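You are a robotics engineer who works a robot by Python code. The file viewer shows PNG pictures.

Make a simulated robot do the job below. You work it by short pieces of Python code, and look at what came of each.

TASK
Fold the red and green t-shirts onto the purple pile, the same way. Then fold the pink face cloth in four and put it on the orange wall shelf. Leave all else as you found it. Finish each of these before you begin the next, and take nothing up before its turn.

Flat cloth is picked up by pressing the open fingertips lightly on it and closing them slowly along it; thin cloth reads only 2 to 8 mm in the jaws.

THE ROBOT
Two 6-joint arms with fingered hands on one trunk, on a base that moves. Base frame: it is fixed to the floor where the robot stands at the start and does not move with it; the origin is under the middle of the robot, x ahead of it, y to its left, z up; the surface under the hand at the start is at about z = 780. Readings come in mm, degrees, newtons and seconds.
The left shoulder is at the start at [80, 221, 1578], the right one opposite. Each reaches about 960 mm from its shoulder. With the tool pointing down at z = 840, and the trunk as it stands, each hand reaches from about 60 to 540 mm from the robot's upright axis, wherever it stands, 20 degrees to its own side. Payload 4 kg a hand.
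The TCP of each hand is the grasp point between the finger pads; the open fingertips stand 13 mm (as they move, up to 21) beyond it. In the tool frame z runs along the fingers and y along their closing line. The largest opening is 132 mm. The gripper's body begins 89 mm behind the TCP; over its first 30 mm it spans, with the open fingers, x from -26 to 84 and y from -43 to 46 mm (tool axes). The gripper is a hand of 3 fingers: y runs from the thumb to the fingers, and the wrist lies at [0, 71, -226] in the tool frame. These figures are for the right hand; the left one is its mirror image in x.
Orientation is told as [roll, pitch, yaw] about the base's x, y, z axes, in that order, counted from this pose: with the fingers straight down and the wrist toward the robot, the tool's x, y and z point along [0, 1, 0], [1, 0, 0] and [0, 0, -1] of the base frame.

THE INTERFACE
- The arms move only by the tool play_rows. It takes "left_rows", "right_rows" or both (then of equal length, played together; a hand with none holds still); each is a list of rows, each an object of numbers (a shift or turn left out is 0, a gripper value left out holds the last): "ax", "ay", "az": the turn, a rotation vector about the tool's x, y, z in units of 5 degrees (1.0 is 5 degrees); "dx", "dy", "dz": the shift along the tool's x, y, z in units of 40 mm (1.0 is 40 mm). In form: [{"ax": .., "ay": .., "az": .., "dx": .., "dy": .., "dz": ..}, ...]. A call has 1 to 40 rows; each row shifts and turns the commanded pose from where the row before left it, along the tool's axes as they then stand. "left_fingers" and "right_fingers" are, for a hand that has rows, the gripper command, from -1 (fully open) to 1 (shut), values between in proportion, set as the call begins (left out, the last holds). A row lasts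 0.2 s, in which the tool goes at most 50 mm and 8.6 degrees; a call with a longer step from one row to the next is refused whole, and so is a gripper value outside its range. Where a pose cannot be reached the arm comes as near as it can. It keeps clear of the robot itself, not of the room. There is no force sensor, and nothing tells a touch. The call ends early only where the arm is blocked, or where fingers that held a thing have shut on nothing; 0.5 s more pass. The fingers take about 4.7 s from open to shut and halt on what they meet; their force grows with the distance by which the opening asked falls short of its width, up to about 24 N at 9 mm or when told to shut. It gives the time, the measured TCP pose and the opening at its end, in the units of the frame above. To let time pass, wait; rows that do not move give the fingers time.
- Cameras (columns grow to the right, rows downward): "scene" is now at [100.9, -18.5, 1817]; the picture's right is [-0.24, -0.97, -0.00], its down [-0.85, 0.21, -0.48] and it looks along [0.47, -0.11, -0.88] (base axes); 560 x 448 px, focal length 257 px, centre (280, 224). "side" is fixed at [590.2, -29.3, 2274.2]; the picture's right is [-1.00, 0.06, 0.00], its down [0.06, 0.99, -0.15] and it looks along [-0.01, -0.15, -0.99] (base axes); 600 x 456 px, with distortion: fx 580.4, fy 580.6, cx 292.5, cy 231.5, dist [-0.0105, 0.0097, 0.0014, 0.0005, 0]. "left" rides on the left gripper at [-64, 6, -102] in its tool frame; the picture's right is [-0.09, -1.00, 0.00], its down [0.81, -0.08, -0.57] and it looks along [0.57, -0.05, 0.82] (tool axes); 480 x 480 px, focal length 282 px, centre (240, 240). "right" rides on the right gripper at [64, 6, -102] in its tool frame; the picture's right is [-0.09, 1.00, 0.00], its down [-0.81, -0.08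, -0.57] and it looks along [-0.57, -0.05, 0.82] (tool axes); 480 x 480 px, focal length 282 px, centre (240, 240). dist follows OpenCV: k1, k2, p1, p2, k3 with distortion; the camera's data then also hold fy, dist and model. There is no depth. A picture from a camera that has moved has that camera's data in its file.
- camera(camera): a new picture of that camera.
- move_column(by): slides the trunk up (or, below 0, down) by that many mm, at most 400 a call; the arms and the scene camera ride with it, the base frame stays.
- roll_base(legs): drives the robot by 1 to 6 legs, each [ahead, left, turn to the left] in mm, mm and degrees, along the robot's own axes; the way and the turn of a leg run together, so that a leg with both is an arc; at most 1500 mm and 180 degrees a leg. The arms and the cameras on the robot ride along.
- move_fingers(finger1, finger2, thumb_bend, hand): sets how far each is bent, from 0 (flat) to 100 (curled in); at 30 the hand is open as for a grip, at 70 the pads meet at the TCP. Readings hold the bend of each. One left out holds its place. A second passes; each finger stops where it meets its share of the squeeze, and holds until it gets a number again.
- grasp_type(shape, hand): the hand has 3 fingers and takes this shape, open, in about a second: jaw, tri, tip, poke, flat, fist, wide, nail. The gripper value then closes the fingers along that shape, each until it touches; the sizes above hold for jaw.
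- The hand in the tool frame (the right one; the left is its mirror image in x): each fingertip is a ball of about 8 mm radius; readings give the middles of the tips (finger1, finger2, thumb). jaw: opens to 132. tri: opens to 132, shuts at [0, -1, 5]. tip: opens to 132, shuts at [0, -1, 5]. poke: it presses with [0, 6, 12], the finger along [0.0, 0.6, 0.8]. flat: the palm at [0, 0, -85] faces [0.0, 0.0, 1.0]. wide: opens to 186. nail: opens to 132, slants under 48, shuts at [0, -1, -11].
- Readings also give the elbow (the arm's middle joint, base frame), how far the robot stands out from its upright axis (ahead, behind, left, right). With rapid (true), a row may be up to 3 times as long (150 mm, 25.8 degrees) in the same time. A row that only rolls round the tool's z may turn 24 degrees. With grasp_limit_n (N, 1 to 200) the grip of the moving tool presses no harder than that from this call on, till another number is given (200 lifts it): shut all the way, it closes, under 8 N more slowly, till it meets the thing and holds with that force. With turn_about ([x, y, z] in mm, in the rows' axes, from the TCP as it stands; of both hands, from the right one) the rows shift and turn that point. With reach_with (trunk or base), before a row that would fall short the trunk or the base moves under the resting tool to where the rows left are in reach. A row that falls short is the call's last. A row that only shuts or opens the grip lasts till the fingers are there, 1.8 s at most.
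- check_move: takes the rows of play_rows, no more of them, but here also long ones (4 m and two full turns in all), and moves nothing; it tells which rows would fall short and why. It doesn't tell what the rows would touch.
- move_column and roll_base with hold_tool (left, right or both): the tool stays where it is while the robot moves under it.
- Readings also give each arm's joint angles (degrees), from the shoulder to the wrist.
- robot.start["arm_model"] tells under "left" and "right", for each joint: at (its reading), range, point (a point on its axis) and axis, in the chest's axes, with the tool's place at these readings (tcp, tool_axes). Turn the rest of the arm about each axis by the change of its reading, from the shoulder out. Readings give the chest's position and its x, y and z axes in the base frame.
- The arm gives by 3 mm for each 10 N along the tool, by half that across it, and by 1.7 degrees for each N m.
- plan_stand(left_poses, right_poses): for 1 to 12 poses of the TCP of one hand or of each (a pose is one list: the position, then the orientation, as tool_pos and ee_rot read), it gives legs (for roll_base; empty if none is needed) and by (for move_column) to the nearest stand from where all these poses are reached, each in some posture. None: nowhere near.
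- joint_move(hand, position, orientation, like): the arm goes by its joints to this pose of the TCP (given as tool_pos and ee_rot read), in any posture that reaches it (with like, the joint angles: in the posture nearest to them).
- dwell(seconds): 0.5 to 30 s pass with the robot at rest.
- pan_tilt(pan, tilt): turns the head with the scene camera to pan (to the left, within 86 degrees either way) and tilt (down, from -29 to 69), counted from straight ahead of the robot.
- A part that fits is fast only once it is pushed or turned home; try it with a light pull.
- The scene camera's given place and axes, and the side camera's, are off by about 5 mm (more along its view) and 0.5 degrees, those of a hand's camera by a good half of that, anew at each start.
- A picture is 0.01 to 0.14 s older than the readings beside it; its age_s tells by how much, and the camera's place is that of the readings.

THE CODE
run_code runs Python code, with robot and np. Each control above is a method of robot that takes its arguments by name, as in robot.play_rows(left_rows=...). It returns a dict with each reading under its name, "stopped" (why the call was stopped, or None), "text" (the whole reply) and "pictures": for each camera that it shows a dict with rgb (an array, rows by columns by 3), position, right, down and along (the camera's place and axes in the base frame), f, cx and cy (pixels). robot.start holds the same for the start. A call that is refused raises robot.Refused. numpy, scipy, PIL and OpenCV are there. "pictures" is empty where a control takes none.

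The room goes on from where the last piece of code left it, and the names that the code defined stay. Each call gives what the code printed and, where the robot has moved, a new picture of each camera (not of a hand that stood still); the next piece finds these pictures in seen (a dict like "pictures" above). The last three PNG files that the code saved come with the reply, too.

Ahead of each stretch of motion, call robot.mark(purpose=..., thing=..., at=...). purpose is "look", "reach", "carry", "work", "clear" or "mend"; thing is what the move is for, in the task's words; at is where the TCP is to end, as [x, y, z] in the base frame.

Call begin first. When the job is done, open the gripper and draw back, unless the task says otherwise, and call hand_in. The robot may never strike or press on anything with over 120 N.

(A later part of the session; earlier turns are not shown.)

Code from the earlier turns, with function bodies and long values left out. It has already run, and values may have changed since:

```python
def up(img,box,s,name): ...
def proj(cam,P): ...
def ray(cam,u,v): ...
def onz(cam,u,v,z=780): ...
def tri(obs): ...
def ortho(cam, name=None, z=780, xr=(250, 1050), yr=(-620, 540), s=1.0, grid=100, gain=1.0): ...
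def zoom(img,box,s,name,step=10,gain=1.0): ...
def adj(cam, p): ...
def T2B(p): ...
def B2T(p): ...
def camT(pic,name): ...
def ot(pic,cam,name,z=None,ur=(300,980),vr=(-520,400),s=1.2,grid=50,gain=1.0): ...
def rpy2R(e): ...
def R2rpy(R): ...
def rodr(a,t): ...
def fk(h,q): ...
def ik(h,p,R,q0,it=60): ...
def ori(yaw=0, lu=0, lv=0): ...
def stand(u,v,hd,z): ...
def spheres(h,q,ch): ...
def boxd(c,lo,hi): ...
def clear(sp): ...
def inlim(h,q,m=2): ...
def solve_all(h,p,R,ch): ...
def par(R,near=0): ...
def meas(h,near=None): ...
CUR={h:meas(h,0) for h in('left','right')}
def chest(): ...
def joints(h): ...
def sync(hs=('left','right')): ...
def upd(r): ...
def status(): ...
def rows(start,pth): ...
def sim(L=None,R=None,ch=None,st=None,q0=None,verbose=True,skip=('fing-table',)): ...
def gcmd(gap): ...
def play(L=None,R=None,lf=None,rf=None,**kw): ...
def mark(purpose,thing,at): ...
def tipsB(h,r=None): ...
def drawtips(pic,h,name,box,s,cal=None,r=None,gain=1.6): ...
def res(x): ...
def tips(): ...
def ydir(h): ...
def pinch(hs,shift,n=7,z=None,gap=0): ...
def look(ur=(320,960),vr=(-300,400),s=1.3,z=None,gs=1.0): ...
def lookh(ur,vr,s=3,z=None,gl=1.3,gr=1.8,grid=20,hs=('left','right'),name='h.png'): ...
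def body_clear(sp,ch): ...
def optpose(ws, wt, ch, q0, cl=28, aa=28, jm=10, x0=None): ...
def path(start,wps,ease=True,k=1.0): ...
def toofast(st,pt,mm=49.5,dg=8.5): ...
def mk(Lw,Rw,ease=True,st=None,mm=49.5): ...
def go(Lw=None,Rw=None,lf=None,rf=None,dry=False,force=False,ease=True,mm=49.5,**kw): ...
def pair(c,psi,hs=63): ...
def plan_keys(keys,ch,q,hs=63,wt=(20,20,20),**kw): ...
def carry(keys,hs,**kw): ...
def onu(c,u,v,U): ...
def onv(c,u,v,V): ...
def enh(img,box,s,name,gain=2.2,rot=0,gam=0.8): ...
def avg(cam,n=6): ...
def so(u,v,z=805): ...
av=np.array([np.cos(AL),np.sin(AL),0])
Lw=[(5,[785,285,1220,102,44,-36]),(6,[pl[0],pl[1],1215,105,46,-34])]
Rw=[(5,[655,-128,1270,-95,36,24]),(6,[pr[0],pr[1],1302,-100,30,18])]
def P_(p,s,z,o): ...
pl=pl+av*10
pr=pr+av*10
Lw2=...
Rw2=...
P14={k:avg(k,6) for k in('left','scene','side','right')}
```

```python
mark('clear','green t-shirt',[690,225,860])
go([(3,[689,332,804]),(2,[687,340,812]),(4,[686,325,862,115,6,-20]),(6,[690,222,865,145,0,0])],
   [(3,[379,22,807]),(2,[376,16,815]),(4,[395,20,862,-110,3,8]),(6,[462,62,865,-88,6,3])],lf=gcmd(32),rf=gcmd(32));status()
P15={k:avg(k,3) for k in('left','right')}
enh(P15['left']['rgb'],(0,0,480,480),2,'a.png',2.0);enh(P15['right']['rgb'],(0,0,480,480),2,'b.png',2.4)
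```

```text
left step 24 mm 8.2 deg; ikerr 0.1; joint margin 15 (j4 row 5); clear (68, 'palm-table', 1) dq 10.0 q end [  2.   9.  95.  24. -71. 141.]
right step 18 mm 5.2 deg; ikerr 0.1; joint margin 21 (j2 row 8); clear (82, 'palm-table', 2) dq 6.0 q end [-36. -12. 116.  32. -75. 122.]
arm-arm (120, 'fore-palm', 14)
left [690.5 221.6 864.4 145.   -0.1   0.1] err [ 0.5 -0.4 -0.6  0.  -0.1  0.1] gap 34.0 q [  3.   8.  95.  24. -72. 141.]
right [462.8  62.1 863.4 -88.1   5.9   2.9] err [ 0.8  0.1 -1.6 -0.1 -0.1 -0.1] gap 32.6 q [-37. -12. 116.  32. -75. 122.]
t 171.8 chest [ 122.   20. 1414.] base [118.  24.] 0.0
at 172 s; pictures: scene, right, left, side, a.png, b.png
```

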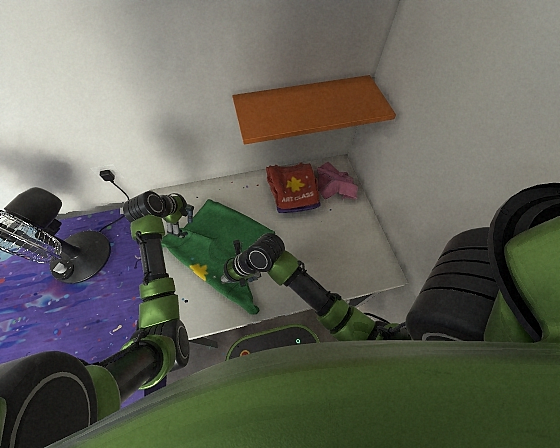

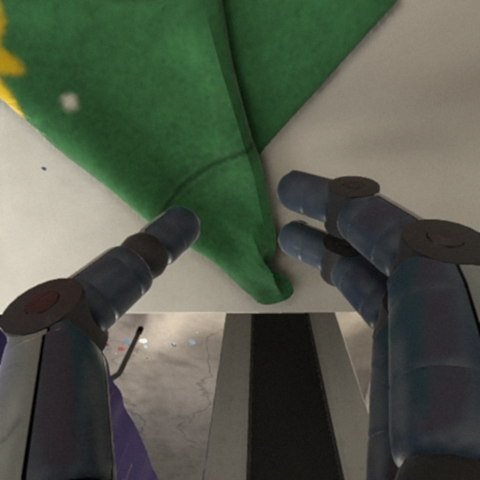

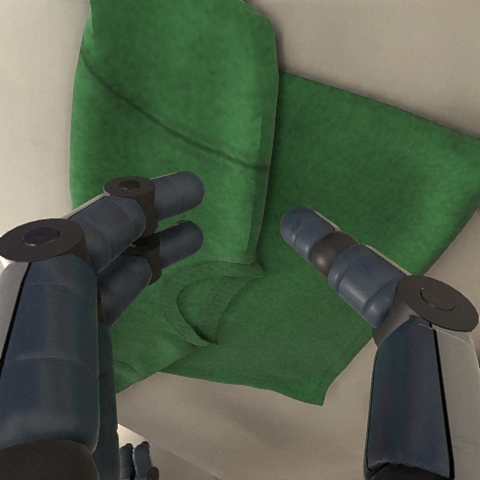

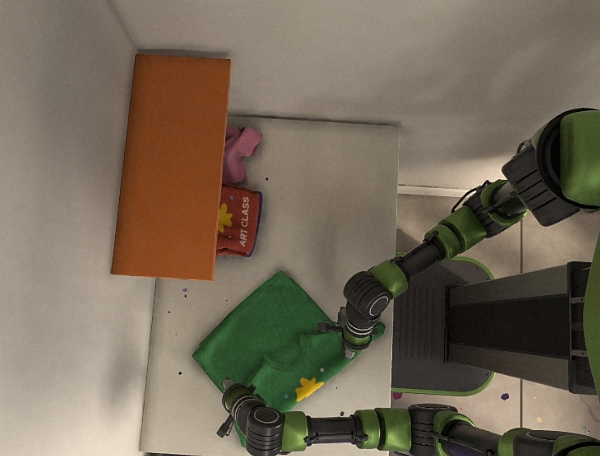

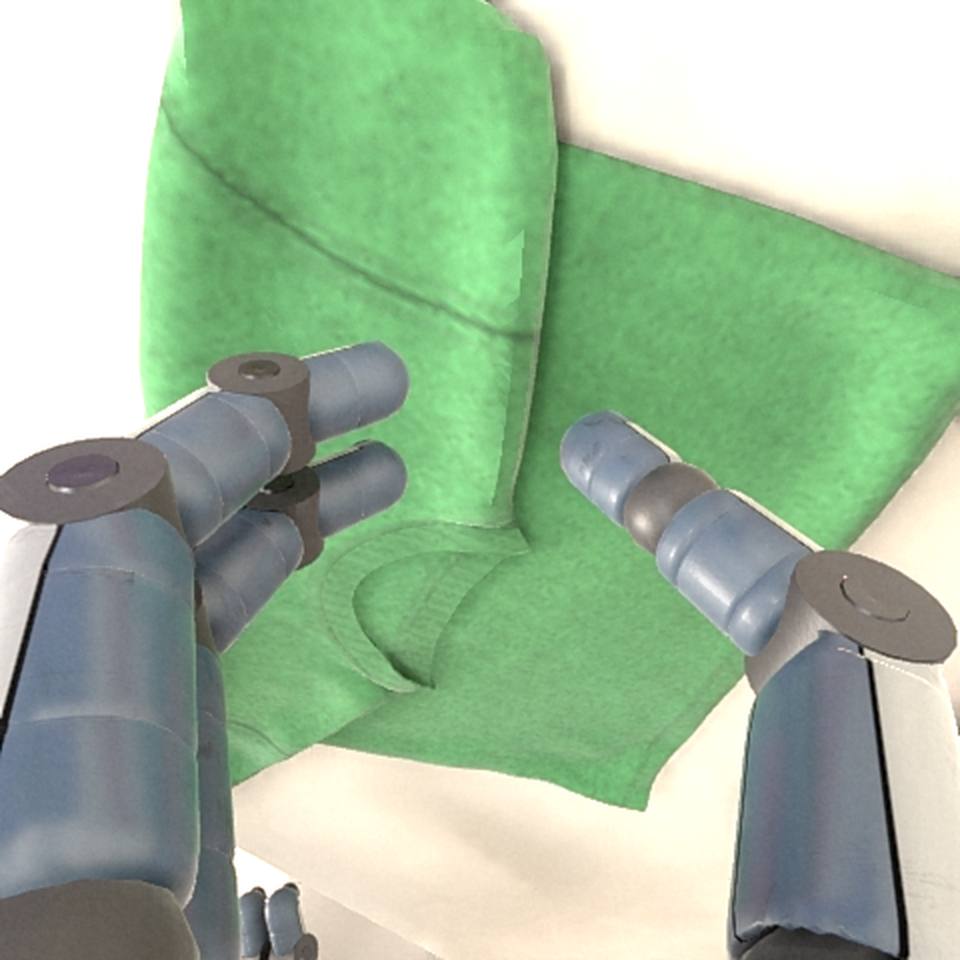

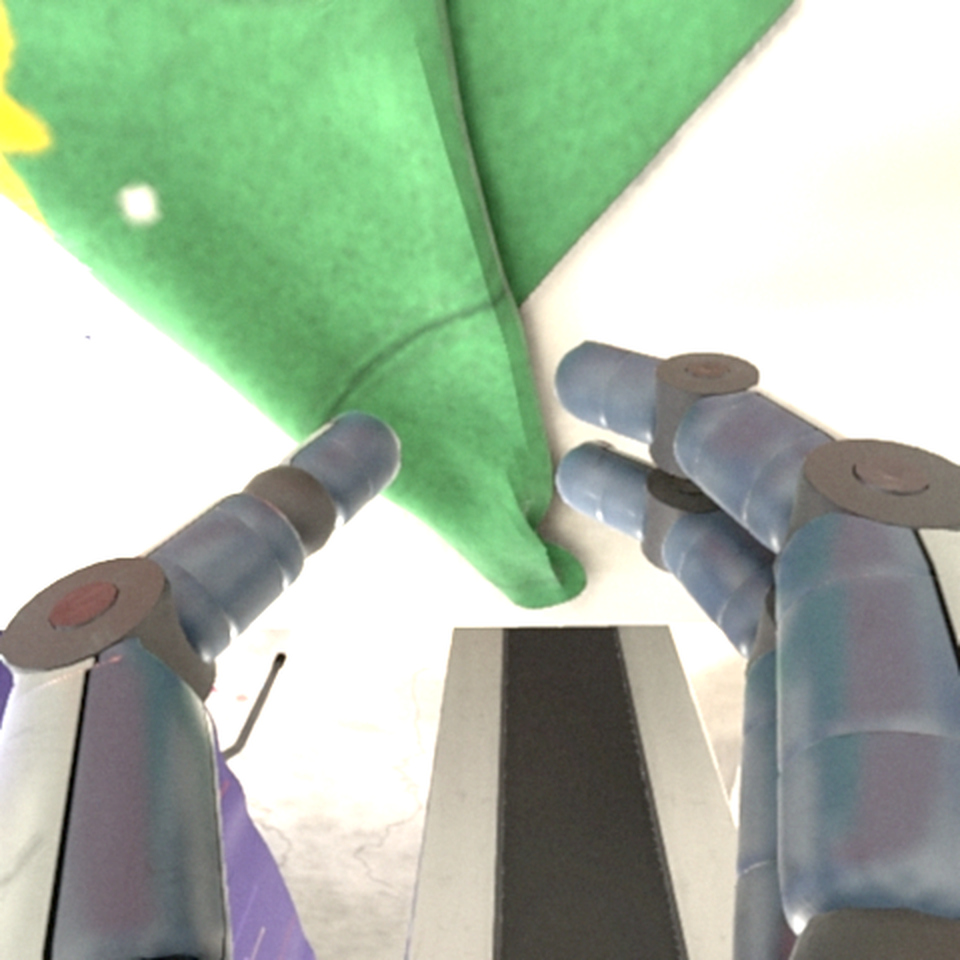

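```python
cl=camT(P15['left'],'left');cr=camT(P15['right'],'right');sd=camT(avg('side',4),'side')
print('R seam',tri([(cr,252,147.5),(cl,146,378.5)]),onz(cr,256,146,790),onz(cr,240,153,795))
print('L seam',onz(cl,269,167,790),onz(cl,269,167,795),'edge',onz(cl,277,60,790),onz(cl,258,255,790))
print('R edge',onz(cr,224,0,790),onz(cr,275,230,790),'body edge',onz(cr,262,150,784),onz(cr,395,0,784))
for z in(788,796):
    print('white dot',z,onz(cr,70,102,z))
ot(P15['left'],'left','a.png',790,(600,760),(130,300),4,20,gain=2.0);ot(P15['right'],'right','b.png',790,(380,540),(-10,160),4,20,gain=2.4)
```

```text
R seam (array([479. ,  59.5, 797.2]), [array([-2.9,  3.6]), array([ 2.5, -0.1])]) [480.4  55.4 790. ] [477.7  65.1 795. ]
L seam [705.  210.3 790. ] [705.5 212.2 795. ] edge [734.5 260.4 790. ] [665.3 149.8 790. ]
R edge [550.9  68.9 790. ] [422.   43.8 790. ] body edge [476.5  51.8 784. ] [546.  -15.8 784. ]
white dot 788 [510.8 165.5 788. ]
white dot 796 [511.  160.5 796. ]
at 172 s; pictures: a.png, b.png
```

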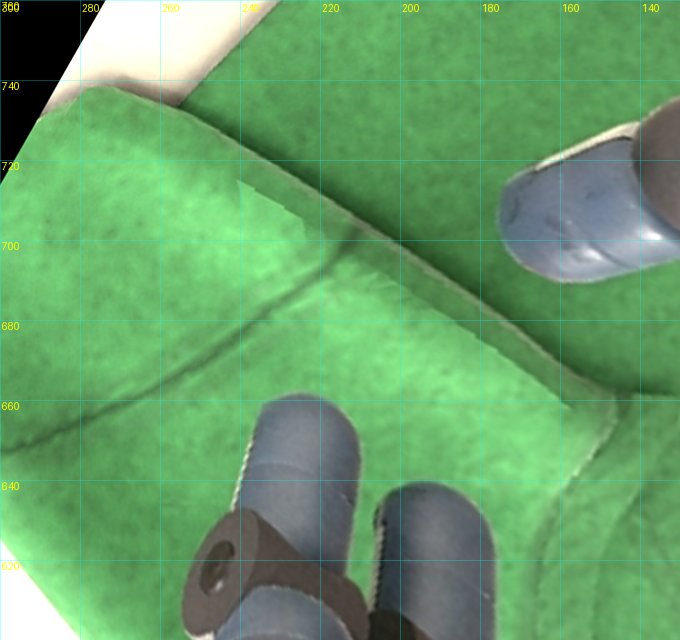

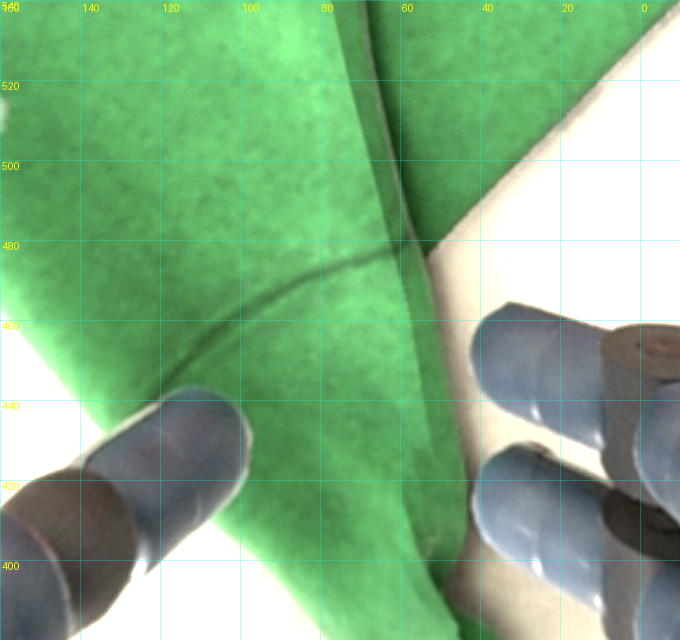

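```python
mark('reach','green t-shirt',[697,217,802])
go([(4,[697,217,815,146,0,0]),(3,[697,217,802])],[(4,[467,63,815,-81,0,0]),(3,[467,63,802])]);status()
pinch(['left','right'],{'left':13,'right':-13},n=7,z=802);status();tips()
mark('work','green t-shirt',[565,365,800])
go([(5,[668,243,852])],[(5,[452,90,842])]);status()
```

```text
left step 17 mm 0.3 deg; ikerr 0.1; joint margin 31 (j5 row 0); clear (81, 'palm-table', 6) dq 3.0 q end [  2.   9.  83.  25. -61. 138.]
right step 17 mm 3.3 deg; ikerr 0.1; joint margin 33 (j2 row 0); clear (81, 'palm-table', 6) dq 4.0 q end [-34.  -7. 101.  37. -78. 113.]
arm-arm (120, 'fore-palm', 0)
left [696.8 216.6 800.5 145.9  -0.3  -0.1] err [-0.2 -0.4 -1.5 -0.1 -0.3 -0.1] gap 34.0 q [  2.   9.  84.  26. -61. 138.]
right [467.3  62.7 800.6 -81.1  -0.1  -0.2] err [ 0.3 -0.3 -1.4 -0.1 -0.1 -0.2] gap 32.6 q [-35.  -7. 101.  36. -77. 114.]
t 173.7 chest [ 122.   21. 1414.] base [118.  24.] 0.0
left step 3 mm 0.0 deg; ikerr 0.0; joint margin 34 (j5 row 0); clear (81, 'palm-table', 0) dq 0.0 q end [  3.   8.  85.  26. -62. 137.]
right step 3 mm 0.0 deg; ikerr 0.0; joint margin 38 (j4 row 0); clear (81, 'palm-table', 0) dq 0.0 q end [-36.  -6. 100.  36. -76. 115.]
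arm-arm (119, 'fore-palm', 4)
left [686.2 223.5 801.2 145.9  -0.3  -0.1] err [-0.  -0.8 -0.8 -0.1 -0.3 -0.1] gap 0.0 q [  3.   7.  86.  26. -62. 137.]
right [465.5  75.7 801.  -81.1  -0.1  -0.2] err [ 0.6 -0.1 -1.  -0.1 -0.1 -0.2] gap 0.0 q [-37.  -6. 100.  36. -76. 115.]
t 176.0 chest [ 122.   20. 1414.] base [118.  24.] 0.0
left [[-11.8, 3.5, 6.7], [12.2, 4.8, 5.4], [0.1, -6.3, 4.7]] [71.0, 71.0, 70.0]
right [[11.8, 2.2, 5.9], [-11.2, 2.2, 4.9], [0.3, 0.3, 2.7]] [72.0, 72.0, 70.0]
left step 17 mm 0.0 deg; ikerr 0.0; joint margin 33 (j5 row 4); clear (86, 'palm-table', 0) dq 3.0 q end [  5.   5.  97.  26. -71. 139.]
right step 13 mm 0.0 deg; ikerr 0.2; joint margin 35 (j4 row 4); clear (85, 'palm-table', 0) dq 2.0 q end [-40.  -6. 107.  34. -80. 121.]
arm-arm (106, 'fore-palm', 4)
left [667.6 242.5 850.8 145.9  -0.3  -0.1] err [-0.4 -0.5 -1.2 -0.1 -0.3 -0.1] gap 0.0 q [  6.   5.  97.  26. -71. 139.]
right [453.   90.5 841.  -81.1  -0.1  -0.2] err [ 1.   0.5 -1.  -0.1 -0.1 -0.2] gap 0.0 q [-40.  -6. 107.  34. -80. 122.]
t 177.6 chest [ 122.   21. 1414.] base [118.  24.] 0.0
at 178 s; pictures: scene, right, left, side
```

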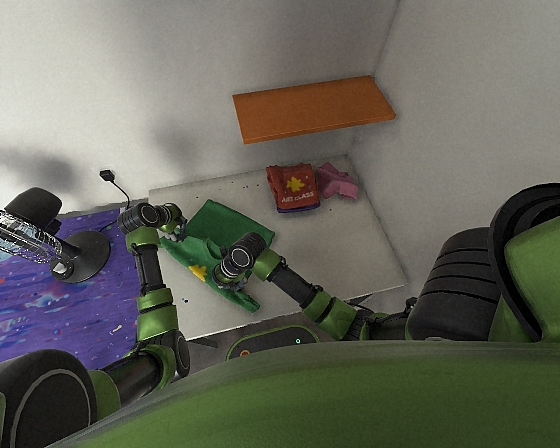

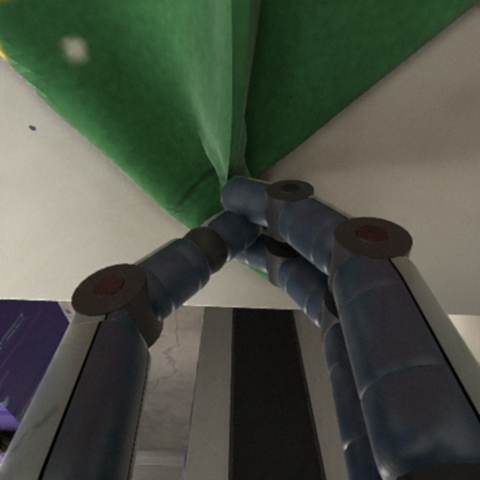

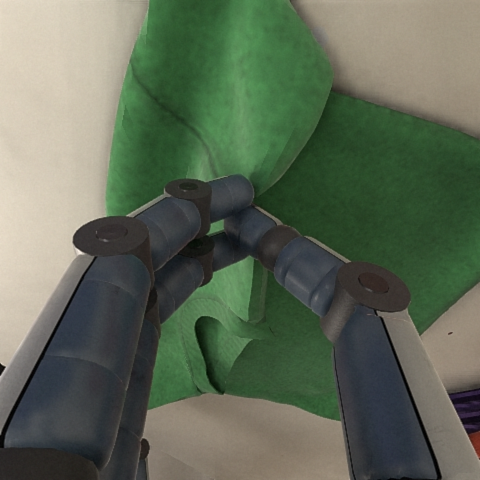

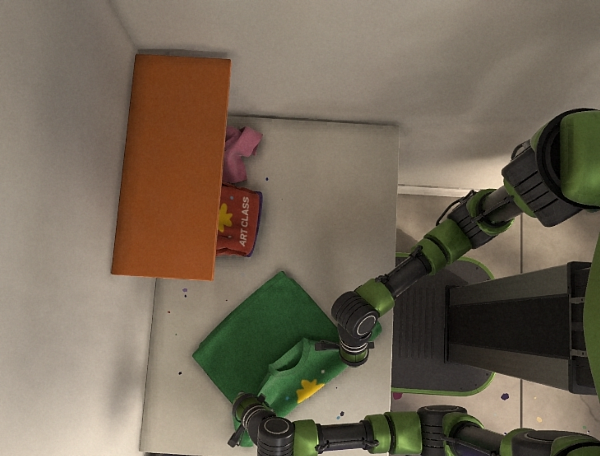

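```python
ch=chest();q={h:joints(h) for h in CUR};x0=None;Ks=[]
for a,b,l in[((630,288,882),(422,120,862),12),((592,335,860),(398,150,845),25),((572,360,805),(386,168,803),35)]:
    W,q,c,x0=optpose({'left':[*a,142,l*.735,-l*.68],'right':[*b,-85,l*.735,-l*.68]},{'left':[0,0,0,20,20,20],'right':[0,0,0,20,20,20]},ch,q,x0=x0,aa=22);Ks.append(W)
    print(W['left'],W['right'],round(c,1),q['left'],q['right'])
Lw=[(4,k['left']) for k in Ks];Rw=[(4,k['right']) for k in Ks]
go(Lw,Rw,dry=True)
```

```text
[630.  288.  882.  142.    8.8  -8.2] [422.  120.  862.  -85.    8.8  -8.2] 0.0 [ 19.1  -2.3 107.   43.5 -75.7 123.3] [-55.2  -5.5 111.1  14.5 -77.  137.8]
[592.  335.  860.  142.   18.4 -17. ] [398.  150.  845.  -85.   18.4 -17. ] 0.0 [ 35.5  -7.  102.8  63.  -79.1 104. ] [-69.   -1.5 103.3  -3.6 -75.6 148.4]
[572.  360.  805.  143.4  27.3 -20.4] [386.  168.  803.  -82.1  15.4 -19.3] 0.0 [ 45.1  -7.7  89.7  75.  -80.1  84.5] [-70.1   2.5  92.5  -0.9 -72.8 148.1]
left step 22 mm 4.2 deg; ikerr 0.2; joint margin 35 (j5 row 0); clear (67, 'palm-table', 11) dq 6.0 q end [ 45.  -8.  90.  75. -80.  84.]
right step 16 mm 4.2 deg; ikerr 0.2; joint margin 23 (j5 row 8); clear (73, 'palm-table', 11) dq 7.0 q end [-70.   2.  93.  -1. -73. 148.]
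arm-arm (22, 'upper-wrist', 10)
at 178 s; pictures: none, as the robot has not moved
```

```python
go(Lw,Rw);status()
look(s=1.3,ur=(300,900),vr=(-150,450),gs=1.5)
```

```text
left step 22 mm 4.2 deg; ikerr 0.2; joint margin 35 (j5 row 0); clear (67, 'palm-table', 11) dq 6.0 q end [ 45.  -8.  90.  75. -80.  84.]
right step 16 mm 4.2 deg; ikerr 0.2; joint margin 23 (j5 row 8); clear (73, 'palm-table', 11) dq 7.0 q end [-70.   2.  93.  -1. -73. 148.]
arm-arm (22, 'upper-wrist', 10)
left [571.8 359.5 804.  143.7  27.2 -20.4] err [-0.2 -0.5 -1.   0.3 -0.1 -0. ] gap 0.0 q [ 46.  -8.  90.  75. -80.  85.]
right [386.7 168.6 801.7 -82.3  15.3 -19.6] err [ 0.7  0.6 -1.3 -0.2 -0.1 -0.3] gap 0.0 q [-70.   3.  92.  -1. -73. 149.]
t 181.5 chest [ 121.   22. 1414.] base [118.  24.] 0.0
at 182 s; pictures: scene, right, left, side, o.png
```

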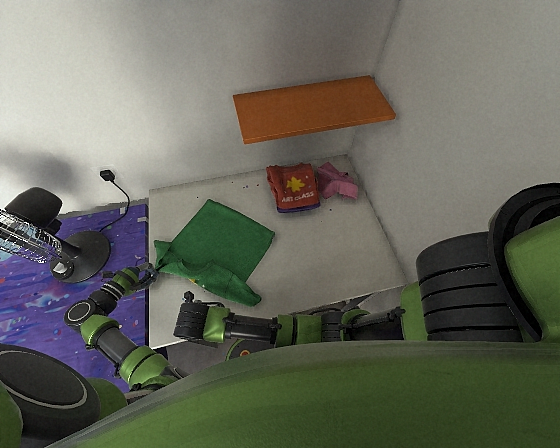

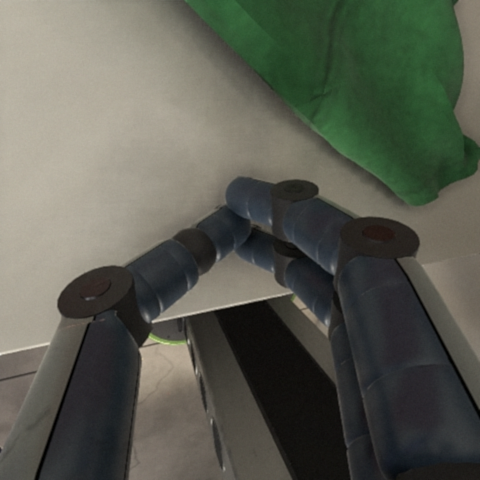

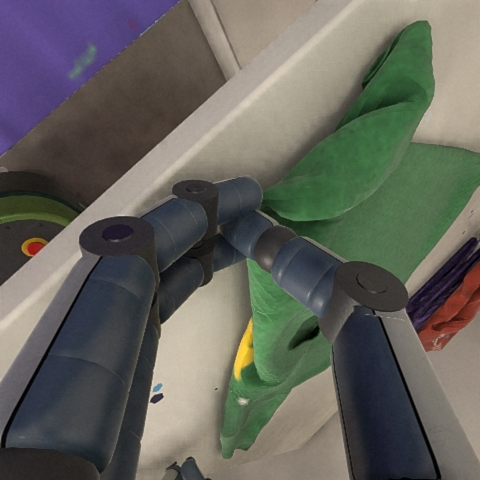

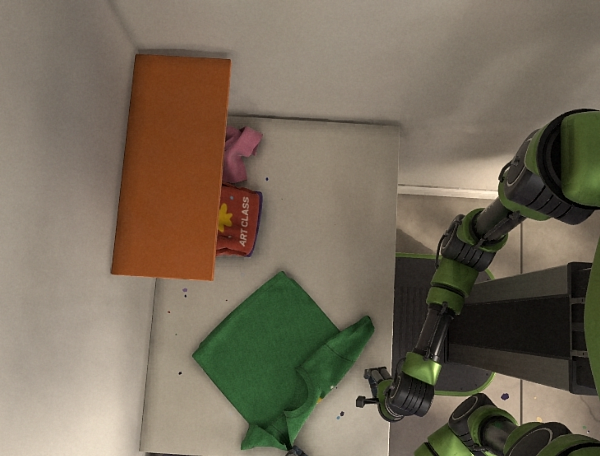

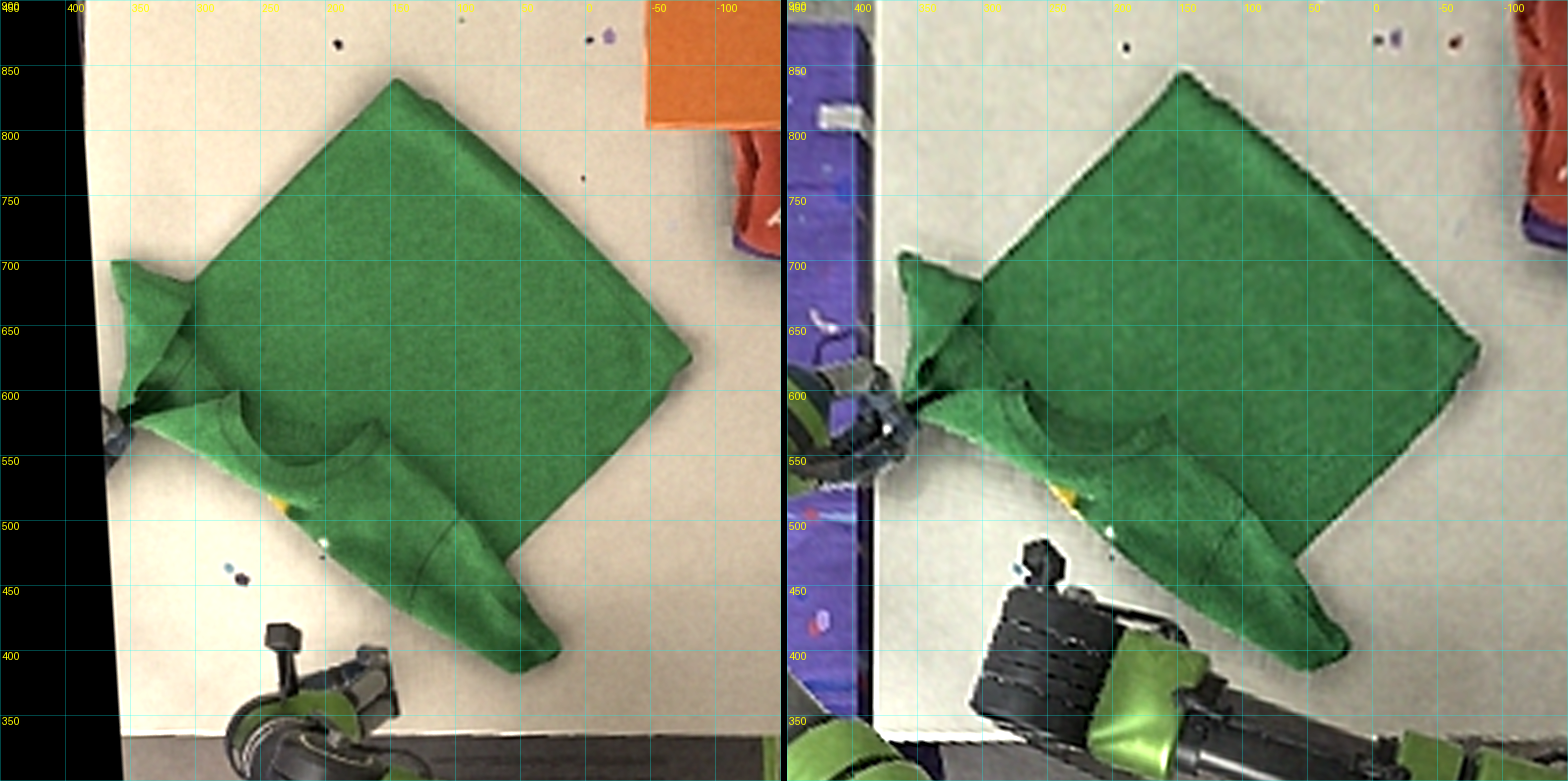

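```python
mark('mend','green t-shirt',[492,105,802])
go(None,[(4,[410,150,850,-75,10,-12]),(6,[488,108,850,-55,4,0])],rf=gcmd(44));status()
lookh((420,600),(20,220),3.5,z=794,hs=('right',),gr=2.4)
```

```text
right step 20 mm 5.3 deg; ikerr 0.1; joint margin 20 (j4 row 9); clear (81, 'palm-table', 0) dq 8.0 q end [-38.   3.  99.  38. -95.  98.]
arm-arm (30, 'upper-wrist', 0)
left [571.6 359.2 804.2 143.7  27.2 -20.4] err [-0.4 -0.8 -0.8  0.3 -0.1 -0. ] gap 0.0 q [ 46.  -8.  90.  75. -80.  85.]
right [488.8 108.5 848.6 -55.1   3.9  -0.2] err [ 0.8  0.5 -1.4 -0.1 -0.1 -0.2] gap 44.8 q [-39.   3.  99.  38. -95.  98.]
t 184.8 chest [ 121.   21. 1414.] base [118.  24.] 0.0
at 185 s; pictures: scene, right, side, h.png
```

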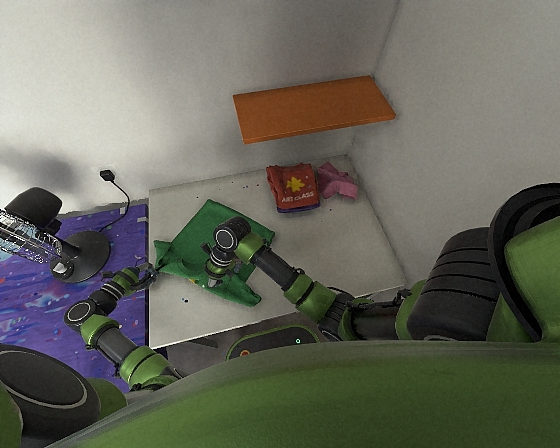

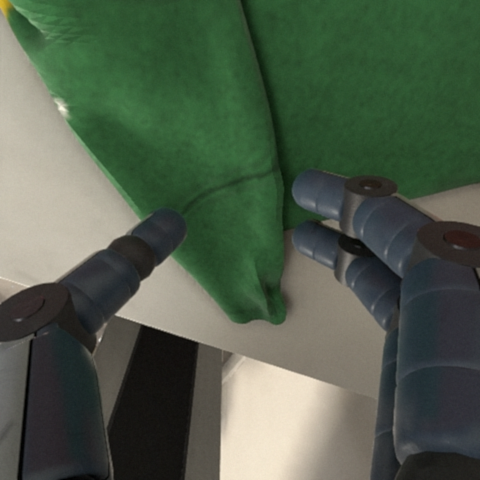

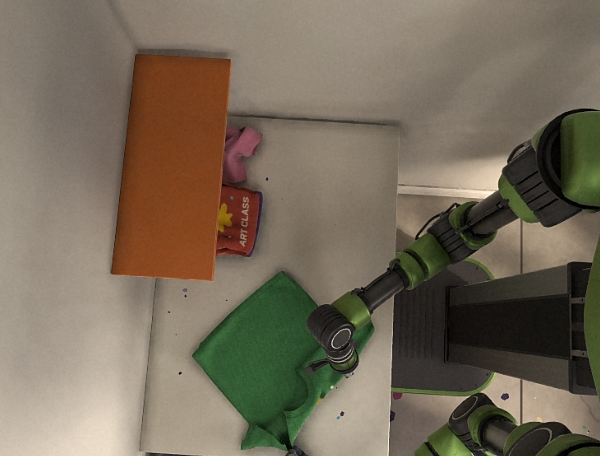

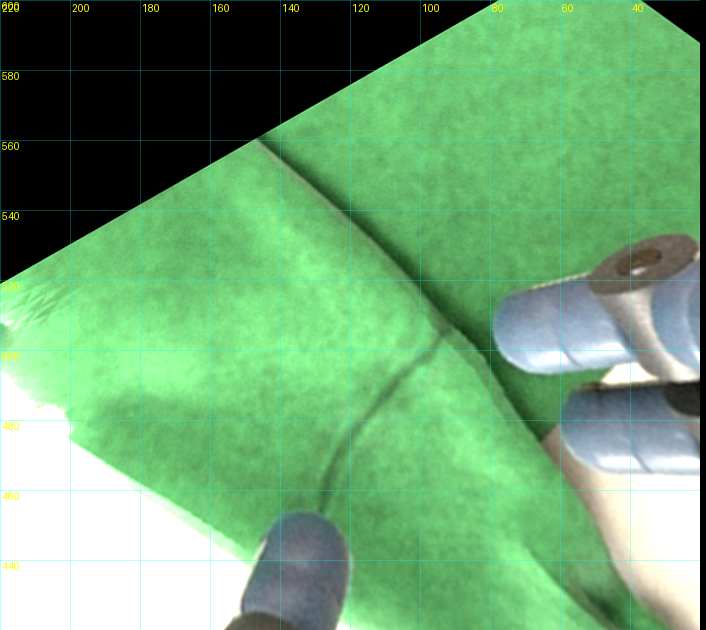

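```python
go(None,[(3,[496,105,815,-53,0,0]),(3,[496,105,801.5])])
pinch(['right'],-18,n=9,z=801);status();tips()
go(None,[(5,[455,135,850,-62,4,-4])]);status()
```

```text
right step 16 mm 2.2 deg; ikerr 0.1; joint margin 20 (j4 row 1); clear (81, 'palm-table', 5) dq 4.0 q end [-36.   6.  87.  40. -93.  91.]
arm-arm (187, 'fing-cam', 5)
right step 5 mm 0.0 deg; ikerr 0.0; joint margin 22 (j4 row 0); clear (80, 'palm-table', 0) dq 0.0 q end [-38.   6.  87.  40. -91.  93.]
arm-arm (175, 'fing-cam', 6)
left [571.7 359.2 804.1 143.7  27.2 -20.4] err [-0.3 -0.8 -0.9  0.3 -0.1 -0. ] gap 0.0 q [ 46.  -8.  90.  75. -80.  85.]
right [485.6 119.7 799.5 -53.   -0.1  -0.3] err [ 0.5  0.3 -1.5 -0.  -0.1 -0.3] gap 0.0 q [-39.   6.  87.  40. -91.  94.]
t 191.2 chest [ 121.   21. 1414.] base [118.  24.] 0.0
left [[-12.3, 1.8, 5.3], [11.7, 2.9, 4.6], [0.2, -1.9, 3.1]] [72.0, 72.0, 70.0]
right [[11.4, 4.4, 7.3], [-12.6, 5.1, 5.8], [0.1, -7.9, 5.5]] [71.0, 71.0, 70.0]
right step 18 mm 3.1 deg; ikerr 0.1; joint margin 24 (j4 row 0); clear (85, 'palm-table', 0) dq 5.0 q end [-46.   3. 100.  32. -89. 111.]
arm-arm (156, 'fore-palm', 4)
left [571.8 359.3 804.1 143.7  27.2 -20.4] err [-0.2 -0.7 -0.9  0.3 -0.1 -0. ] gap 0.0 q [ 46.  -8.  90.  75. -80.  85.]
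right [455.4 135.9 848.4 -62.2   3.9  -4.2] err [ 0.4  0.9 -1.6 -0.2 -0.1 -0.2] gap 0.0 q [-47.   3. 100.  32. -89. 112.]
t 193.0 chest [ 121.   21. 1414.] base [118.  24.] 0.0
at 193 s; pictures: scene, right, side
```

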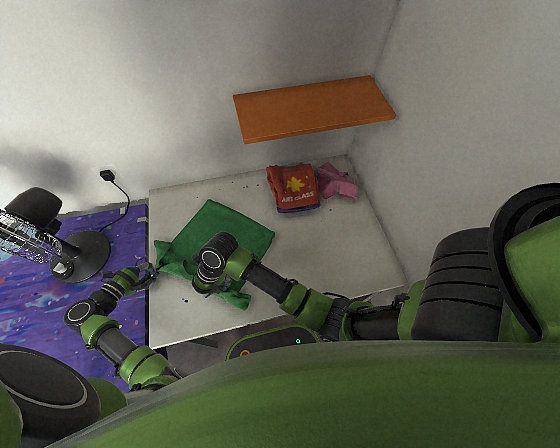

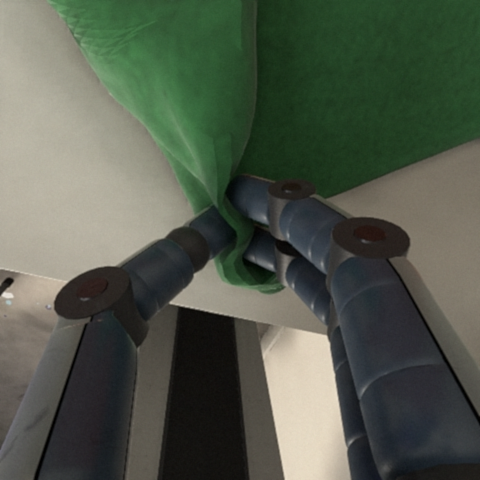

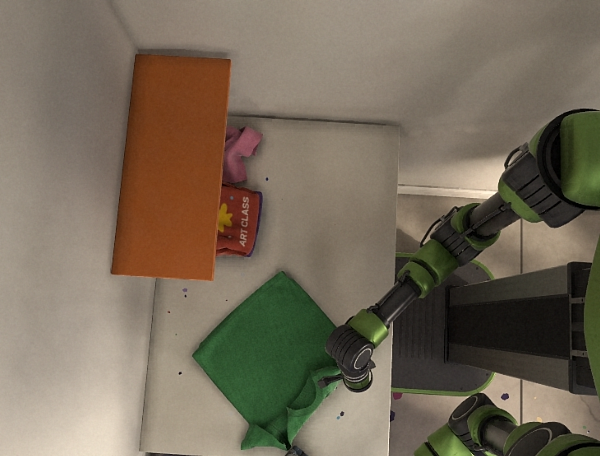

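```python
mark('work','green t-shirt',[388,182,804])
go([(4,[570,361,812]),(5,[563,368,804])],[(4,[412,163,845,-74,12,-14]),(5,[386,184,804,-82,15,-18])]);status()
look(s=1.3,ur=(300,900),vr=(-150,450),gs=1.5)
```

```text
left step 4 mm 0.0 deg; ikerr 0.0; joint margin 33 (j4 row 8); clear (67, 'palm-table', 8) dq 1.0 q end [ 47.  -8.  90.  75. -82.  84.]
right step 17 mm 5.9 deg; ikerr 0.0; joint margin 24 (j5 row 8); clear (75, 'palm-table', 8) dq 8.0 q end [-70.   4.  91.  -0. -72. 148.]
arm-arm (20, 'upper-wrist', 8)
left [563.  366.9 803.9 143.7  27.2 -20.4] err [-0.  -1.1 -0.1  0.3 -0.1 -0. ] gap 0.0 q [ 48.  -8.  90.  75. -82.  84.]
right [386.9 185.3 801.9 -82.2  14.8 -18.1] err [ 0.9  1.3 -2.1 -0.2 -0.2 -0.1] gap 0.0 q [-71.   4.  90.  -0. -72. 149.]
t 195.7 chest [ 121.   21. 1414.] base [118.  24.] 0.0
at 196 s; pictures: scene, right, left, side, o.png
```

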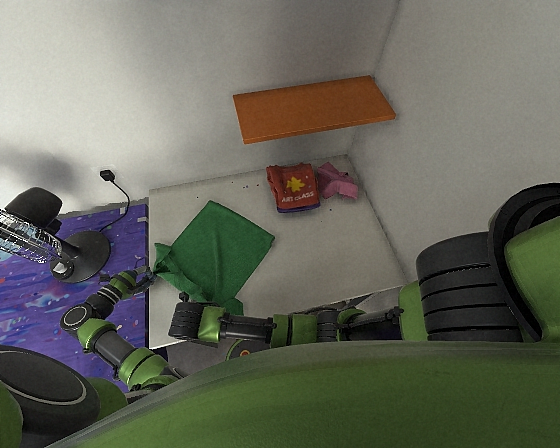

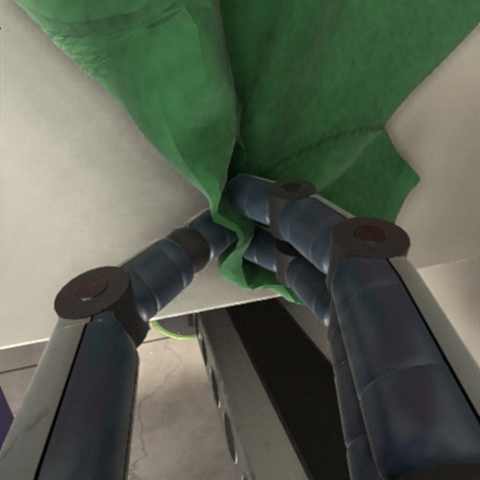

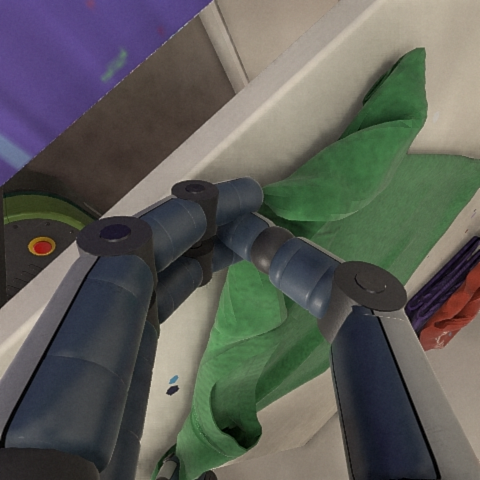

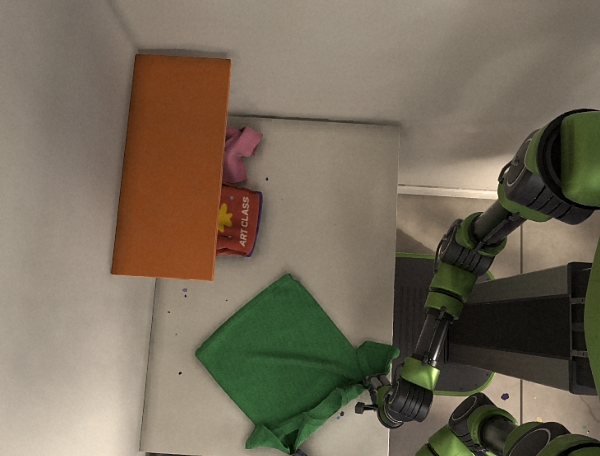

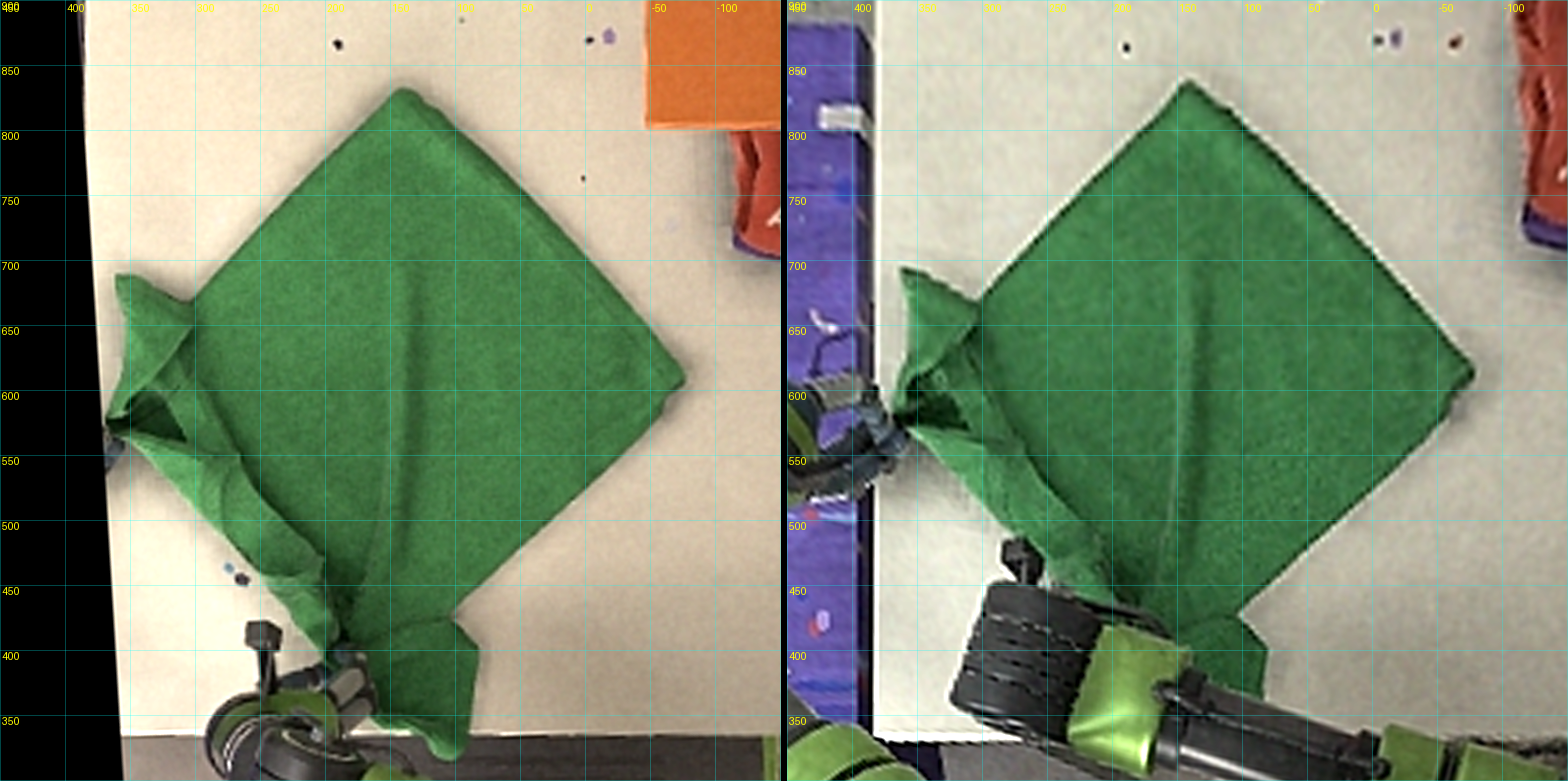

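```python
mark('clear','green t-shirt',[470,250,880])
go([(3,[562,369,803]),(4,[545,386,804]),(5,[560,385,865,140,20,-20])],[(3,[385,185,803]),(4,[368,200,803]),(5,[385,195,865,-78,15,-10])],lf=gcmd(34),rf=gcmd(34));status()
look(s=1.3,ur=(300,900),vr=(-150,450),gs=1.5)
```

```text
left step 18 mm 2.2 deg; ikerr 0.1; joint margin 24 (j4 row 11); clear (66, 'palm-table', 2) dq 4.0 q end [ 47.  -5. 100.  68. -91.  98.]
right step 19 mm 2.5 deg; ikerr 0.1; joint margin 21 (j5 row 6); clear (74, 'palm-table', 1) dq 4.0 q end [-69.   2. 103.   6. -76. 142.]
arm-arm (-3, 'upper-wrist', 6)
Traceback (most recent call last):
  File "code85", line 3, in <module>
    go([(3,[562,369,803]),(4,[545,386,804]),(5,[560,385,865,140,20,-20])],[(3,[385,185,803]),(4,[368,200,803]),(5,[385,195,865,-78,15,-10])],lf=gcmd(34),rf=gcmd(34));status()
    ~~^^^^^^^^^^^^^^^^^^^^^^^^^^^^^^^^^^^^^^^^^^^^^^^^^^^^^^^^^^^^^^^^^^^^^^^^^^^^^^^^^^^^^^^^^^^^^^^^^^^^^^^^^^^^^^^^^^^^^^^^^^^^^^^^^^^^^^^^^^^^^^^^^^^^^^^^^^^^^^^
  File "code33", line 26, in go
    if not ok and not force: raise Exception('plan not ok')
                             ^^^^^^^^^^^^^^^^^^^^^^^^^^^^^^
Exception: plan not ok
at 196 s; pictures: none, as the robot has not moved
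```

```python
go([(3,[562,369,803]),(4,[545,386,804]),(5,[560,385,865,140,20,-20])],[(3,[385,185,803,-82,12,-13]),(4,[368,200,803,-80,8,-6]),(5,[385,190,865,-76,8,0])],lf=gcmd(34),rf=gcmd(34));status()
look(s=1.3,ur=(300,900),vr=(-150,450),gs=1.5)
```

```text
left step 18 mm 2.2 deg; ikerr 0.1; joint margin 24 (j4 row 11); clear (66, 'palm-table', 2) dq 4.0 q end [ 47.  -5. 100.  68. -91.  98.]
right step 19 mm 2.4 deg; ikerr 0.2; joint margin 24 (j5 row 0); clear (75, 'palm-table', 0) dq 3.0 q end [-61.  -2. 107.  21. -72. 134.]
arm-arm (23, 'upper-wrist', 0)
left [560.1 384.4 864.  140.3  20.1 -20.1] err [ 0.1 -0.6 -1.   0.3  0.1 -0.1] gap 34.4 q [ 48.  -5. 100.  68. -91.  98.]
right [385.5 191.5 863.1 -76.    7.9   0. ] err [ 0.5  1.5 -1.9  0.  -0.1  0. ] gap 35.5 q [-62.  -2. 107.  20. -72. 135.]
t 201.2 chest [ 121.   21. 1414.] base [118.  24.] 0.0
at 201 s; pictures: scene, right, left, side, o.png
```

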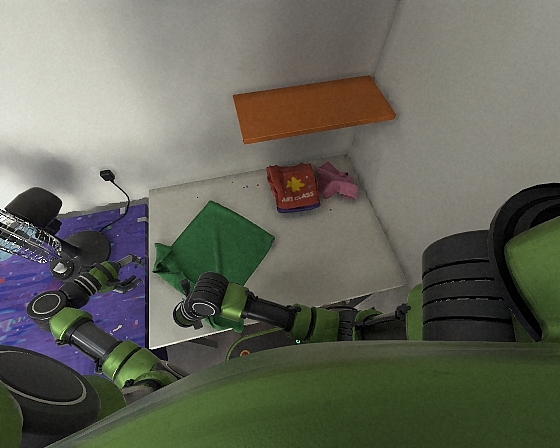

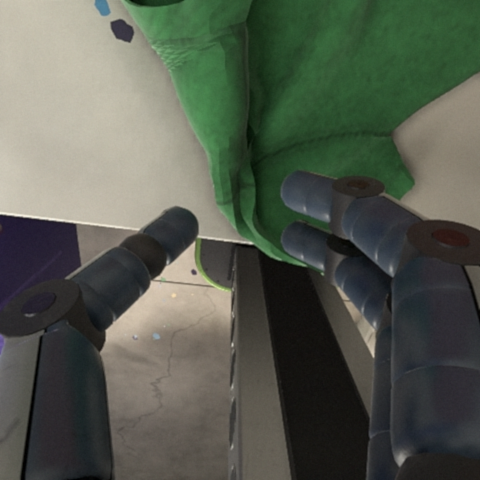

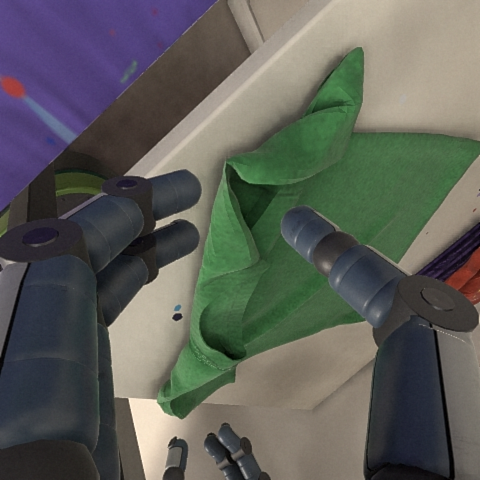

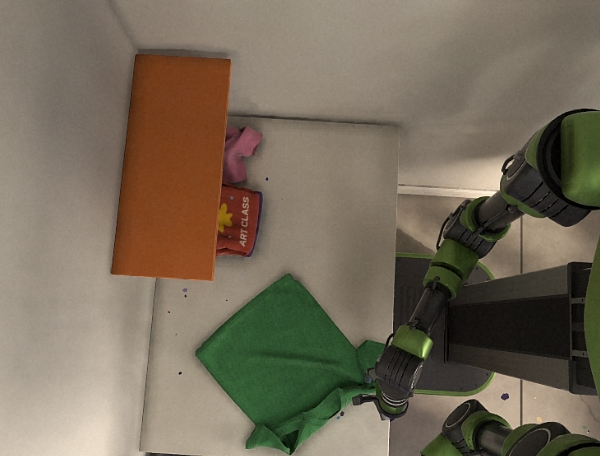

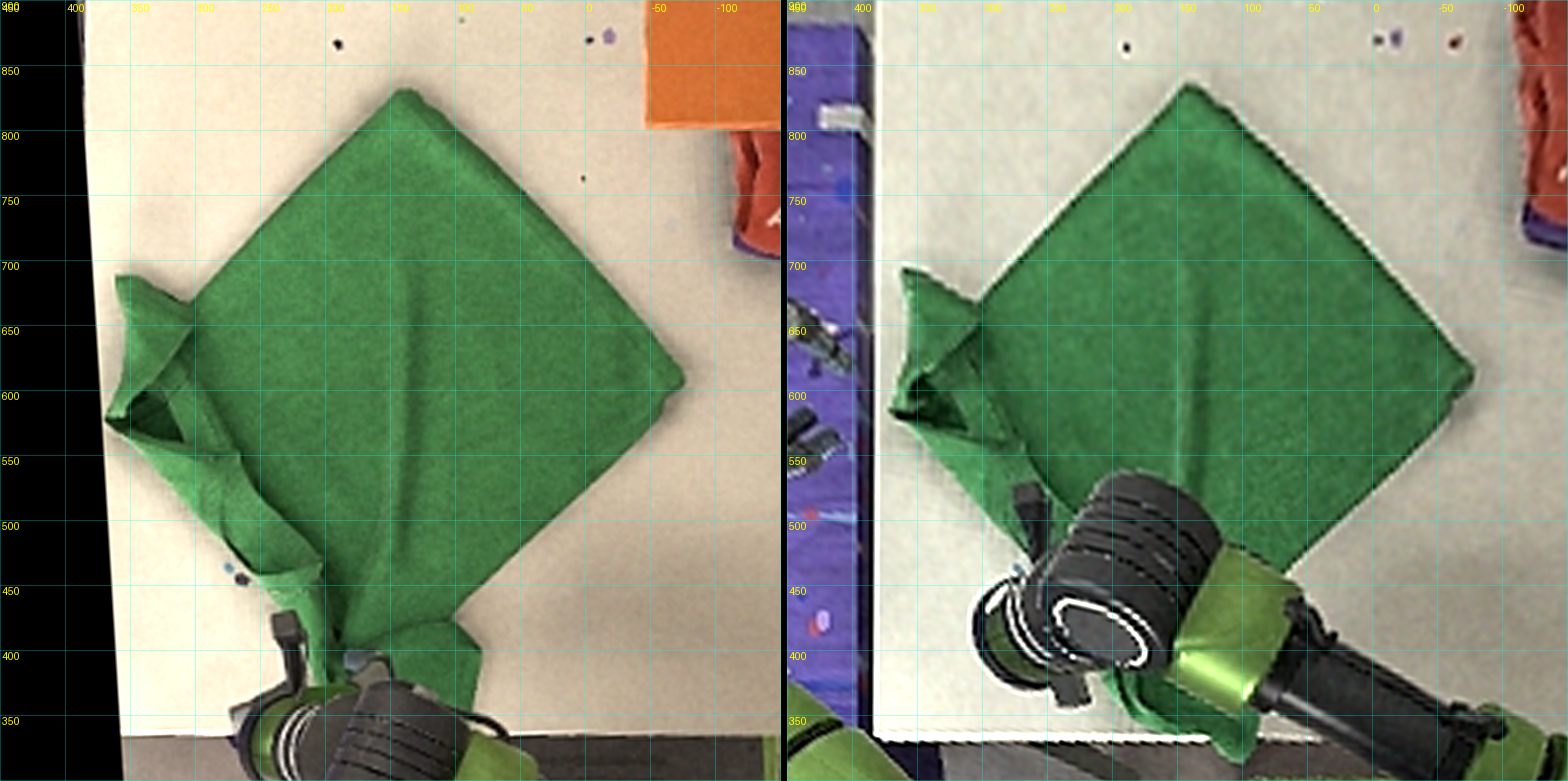

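```python
P16={k:avg(k,3) for k in('left','right','side')}
cl=camT(P16['left'],'left');cr=camT(P16['right'],'right');sd=camT(P16['side'],'side')
def so(u,v,z=784): return (sd,*proj(sd,[u,v,z])[0])
print(tri([(cl,260,262),so(549,267)]),tri([(cl,246,357),so(463,202)]),tri([(cl,243,310),so(503,237)]))
print('sleeve tip',tri([(cl,355,125),so(655,300)]),'low',tri([(cl,360,47),so(688,361)]),'shoulder',tri([(cl,227,163),so(577,368)]))
enh(P16['left']['rgb'],(140,30,400,430),3,'a.png',2.0)
```

```text
(array([548.6, 264.9, 798.2]), [array([ 0.6, -0.6]), array([0.3, 0. ])]) (array([468.2, 197. , 826.4]), [array([-1.3,  1.1]), array([-0.7, -0.2])]) (array([503.8, 234.4, 805.2]), [array([ 0.4, -0.3]), array([0.2, 0.1])])
sleeve tip (array([664.2, 304. , 792.6]), [array([-9.3, 13.1]), array([-4. ,  2.1])]) low (array([687.9, 359.2, 794.8]), [array([-0.8,  1.4]), array([-0.3,  0.2])]) shoulder (array([577.8, 365.2, 797.2]), [array([-0.8,  0.9]), array([-0.3,  0. ])])
at 201 s; pictures: a.png
```

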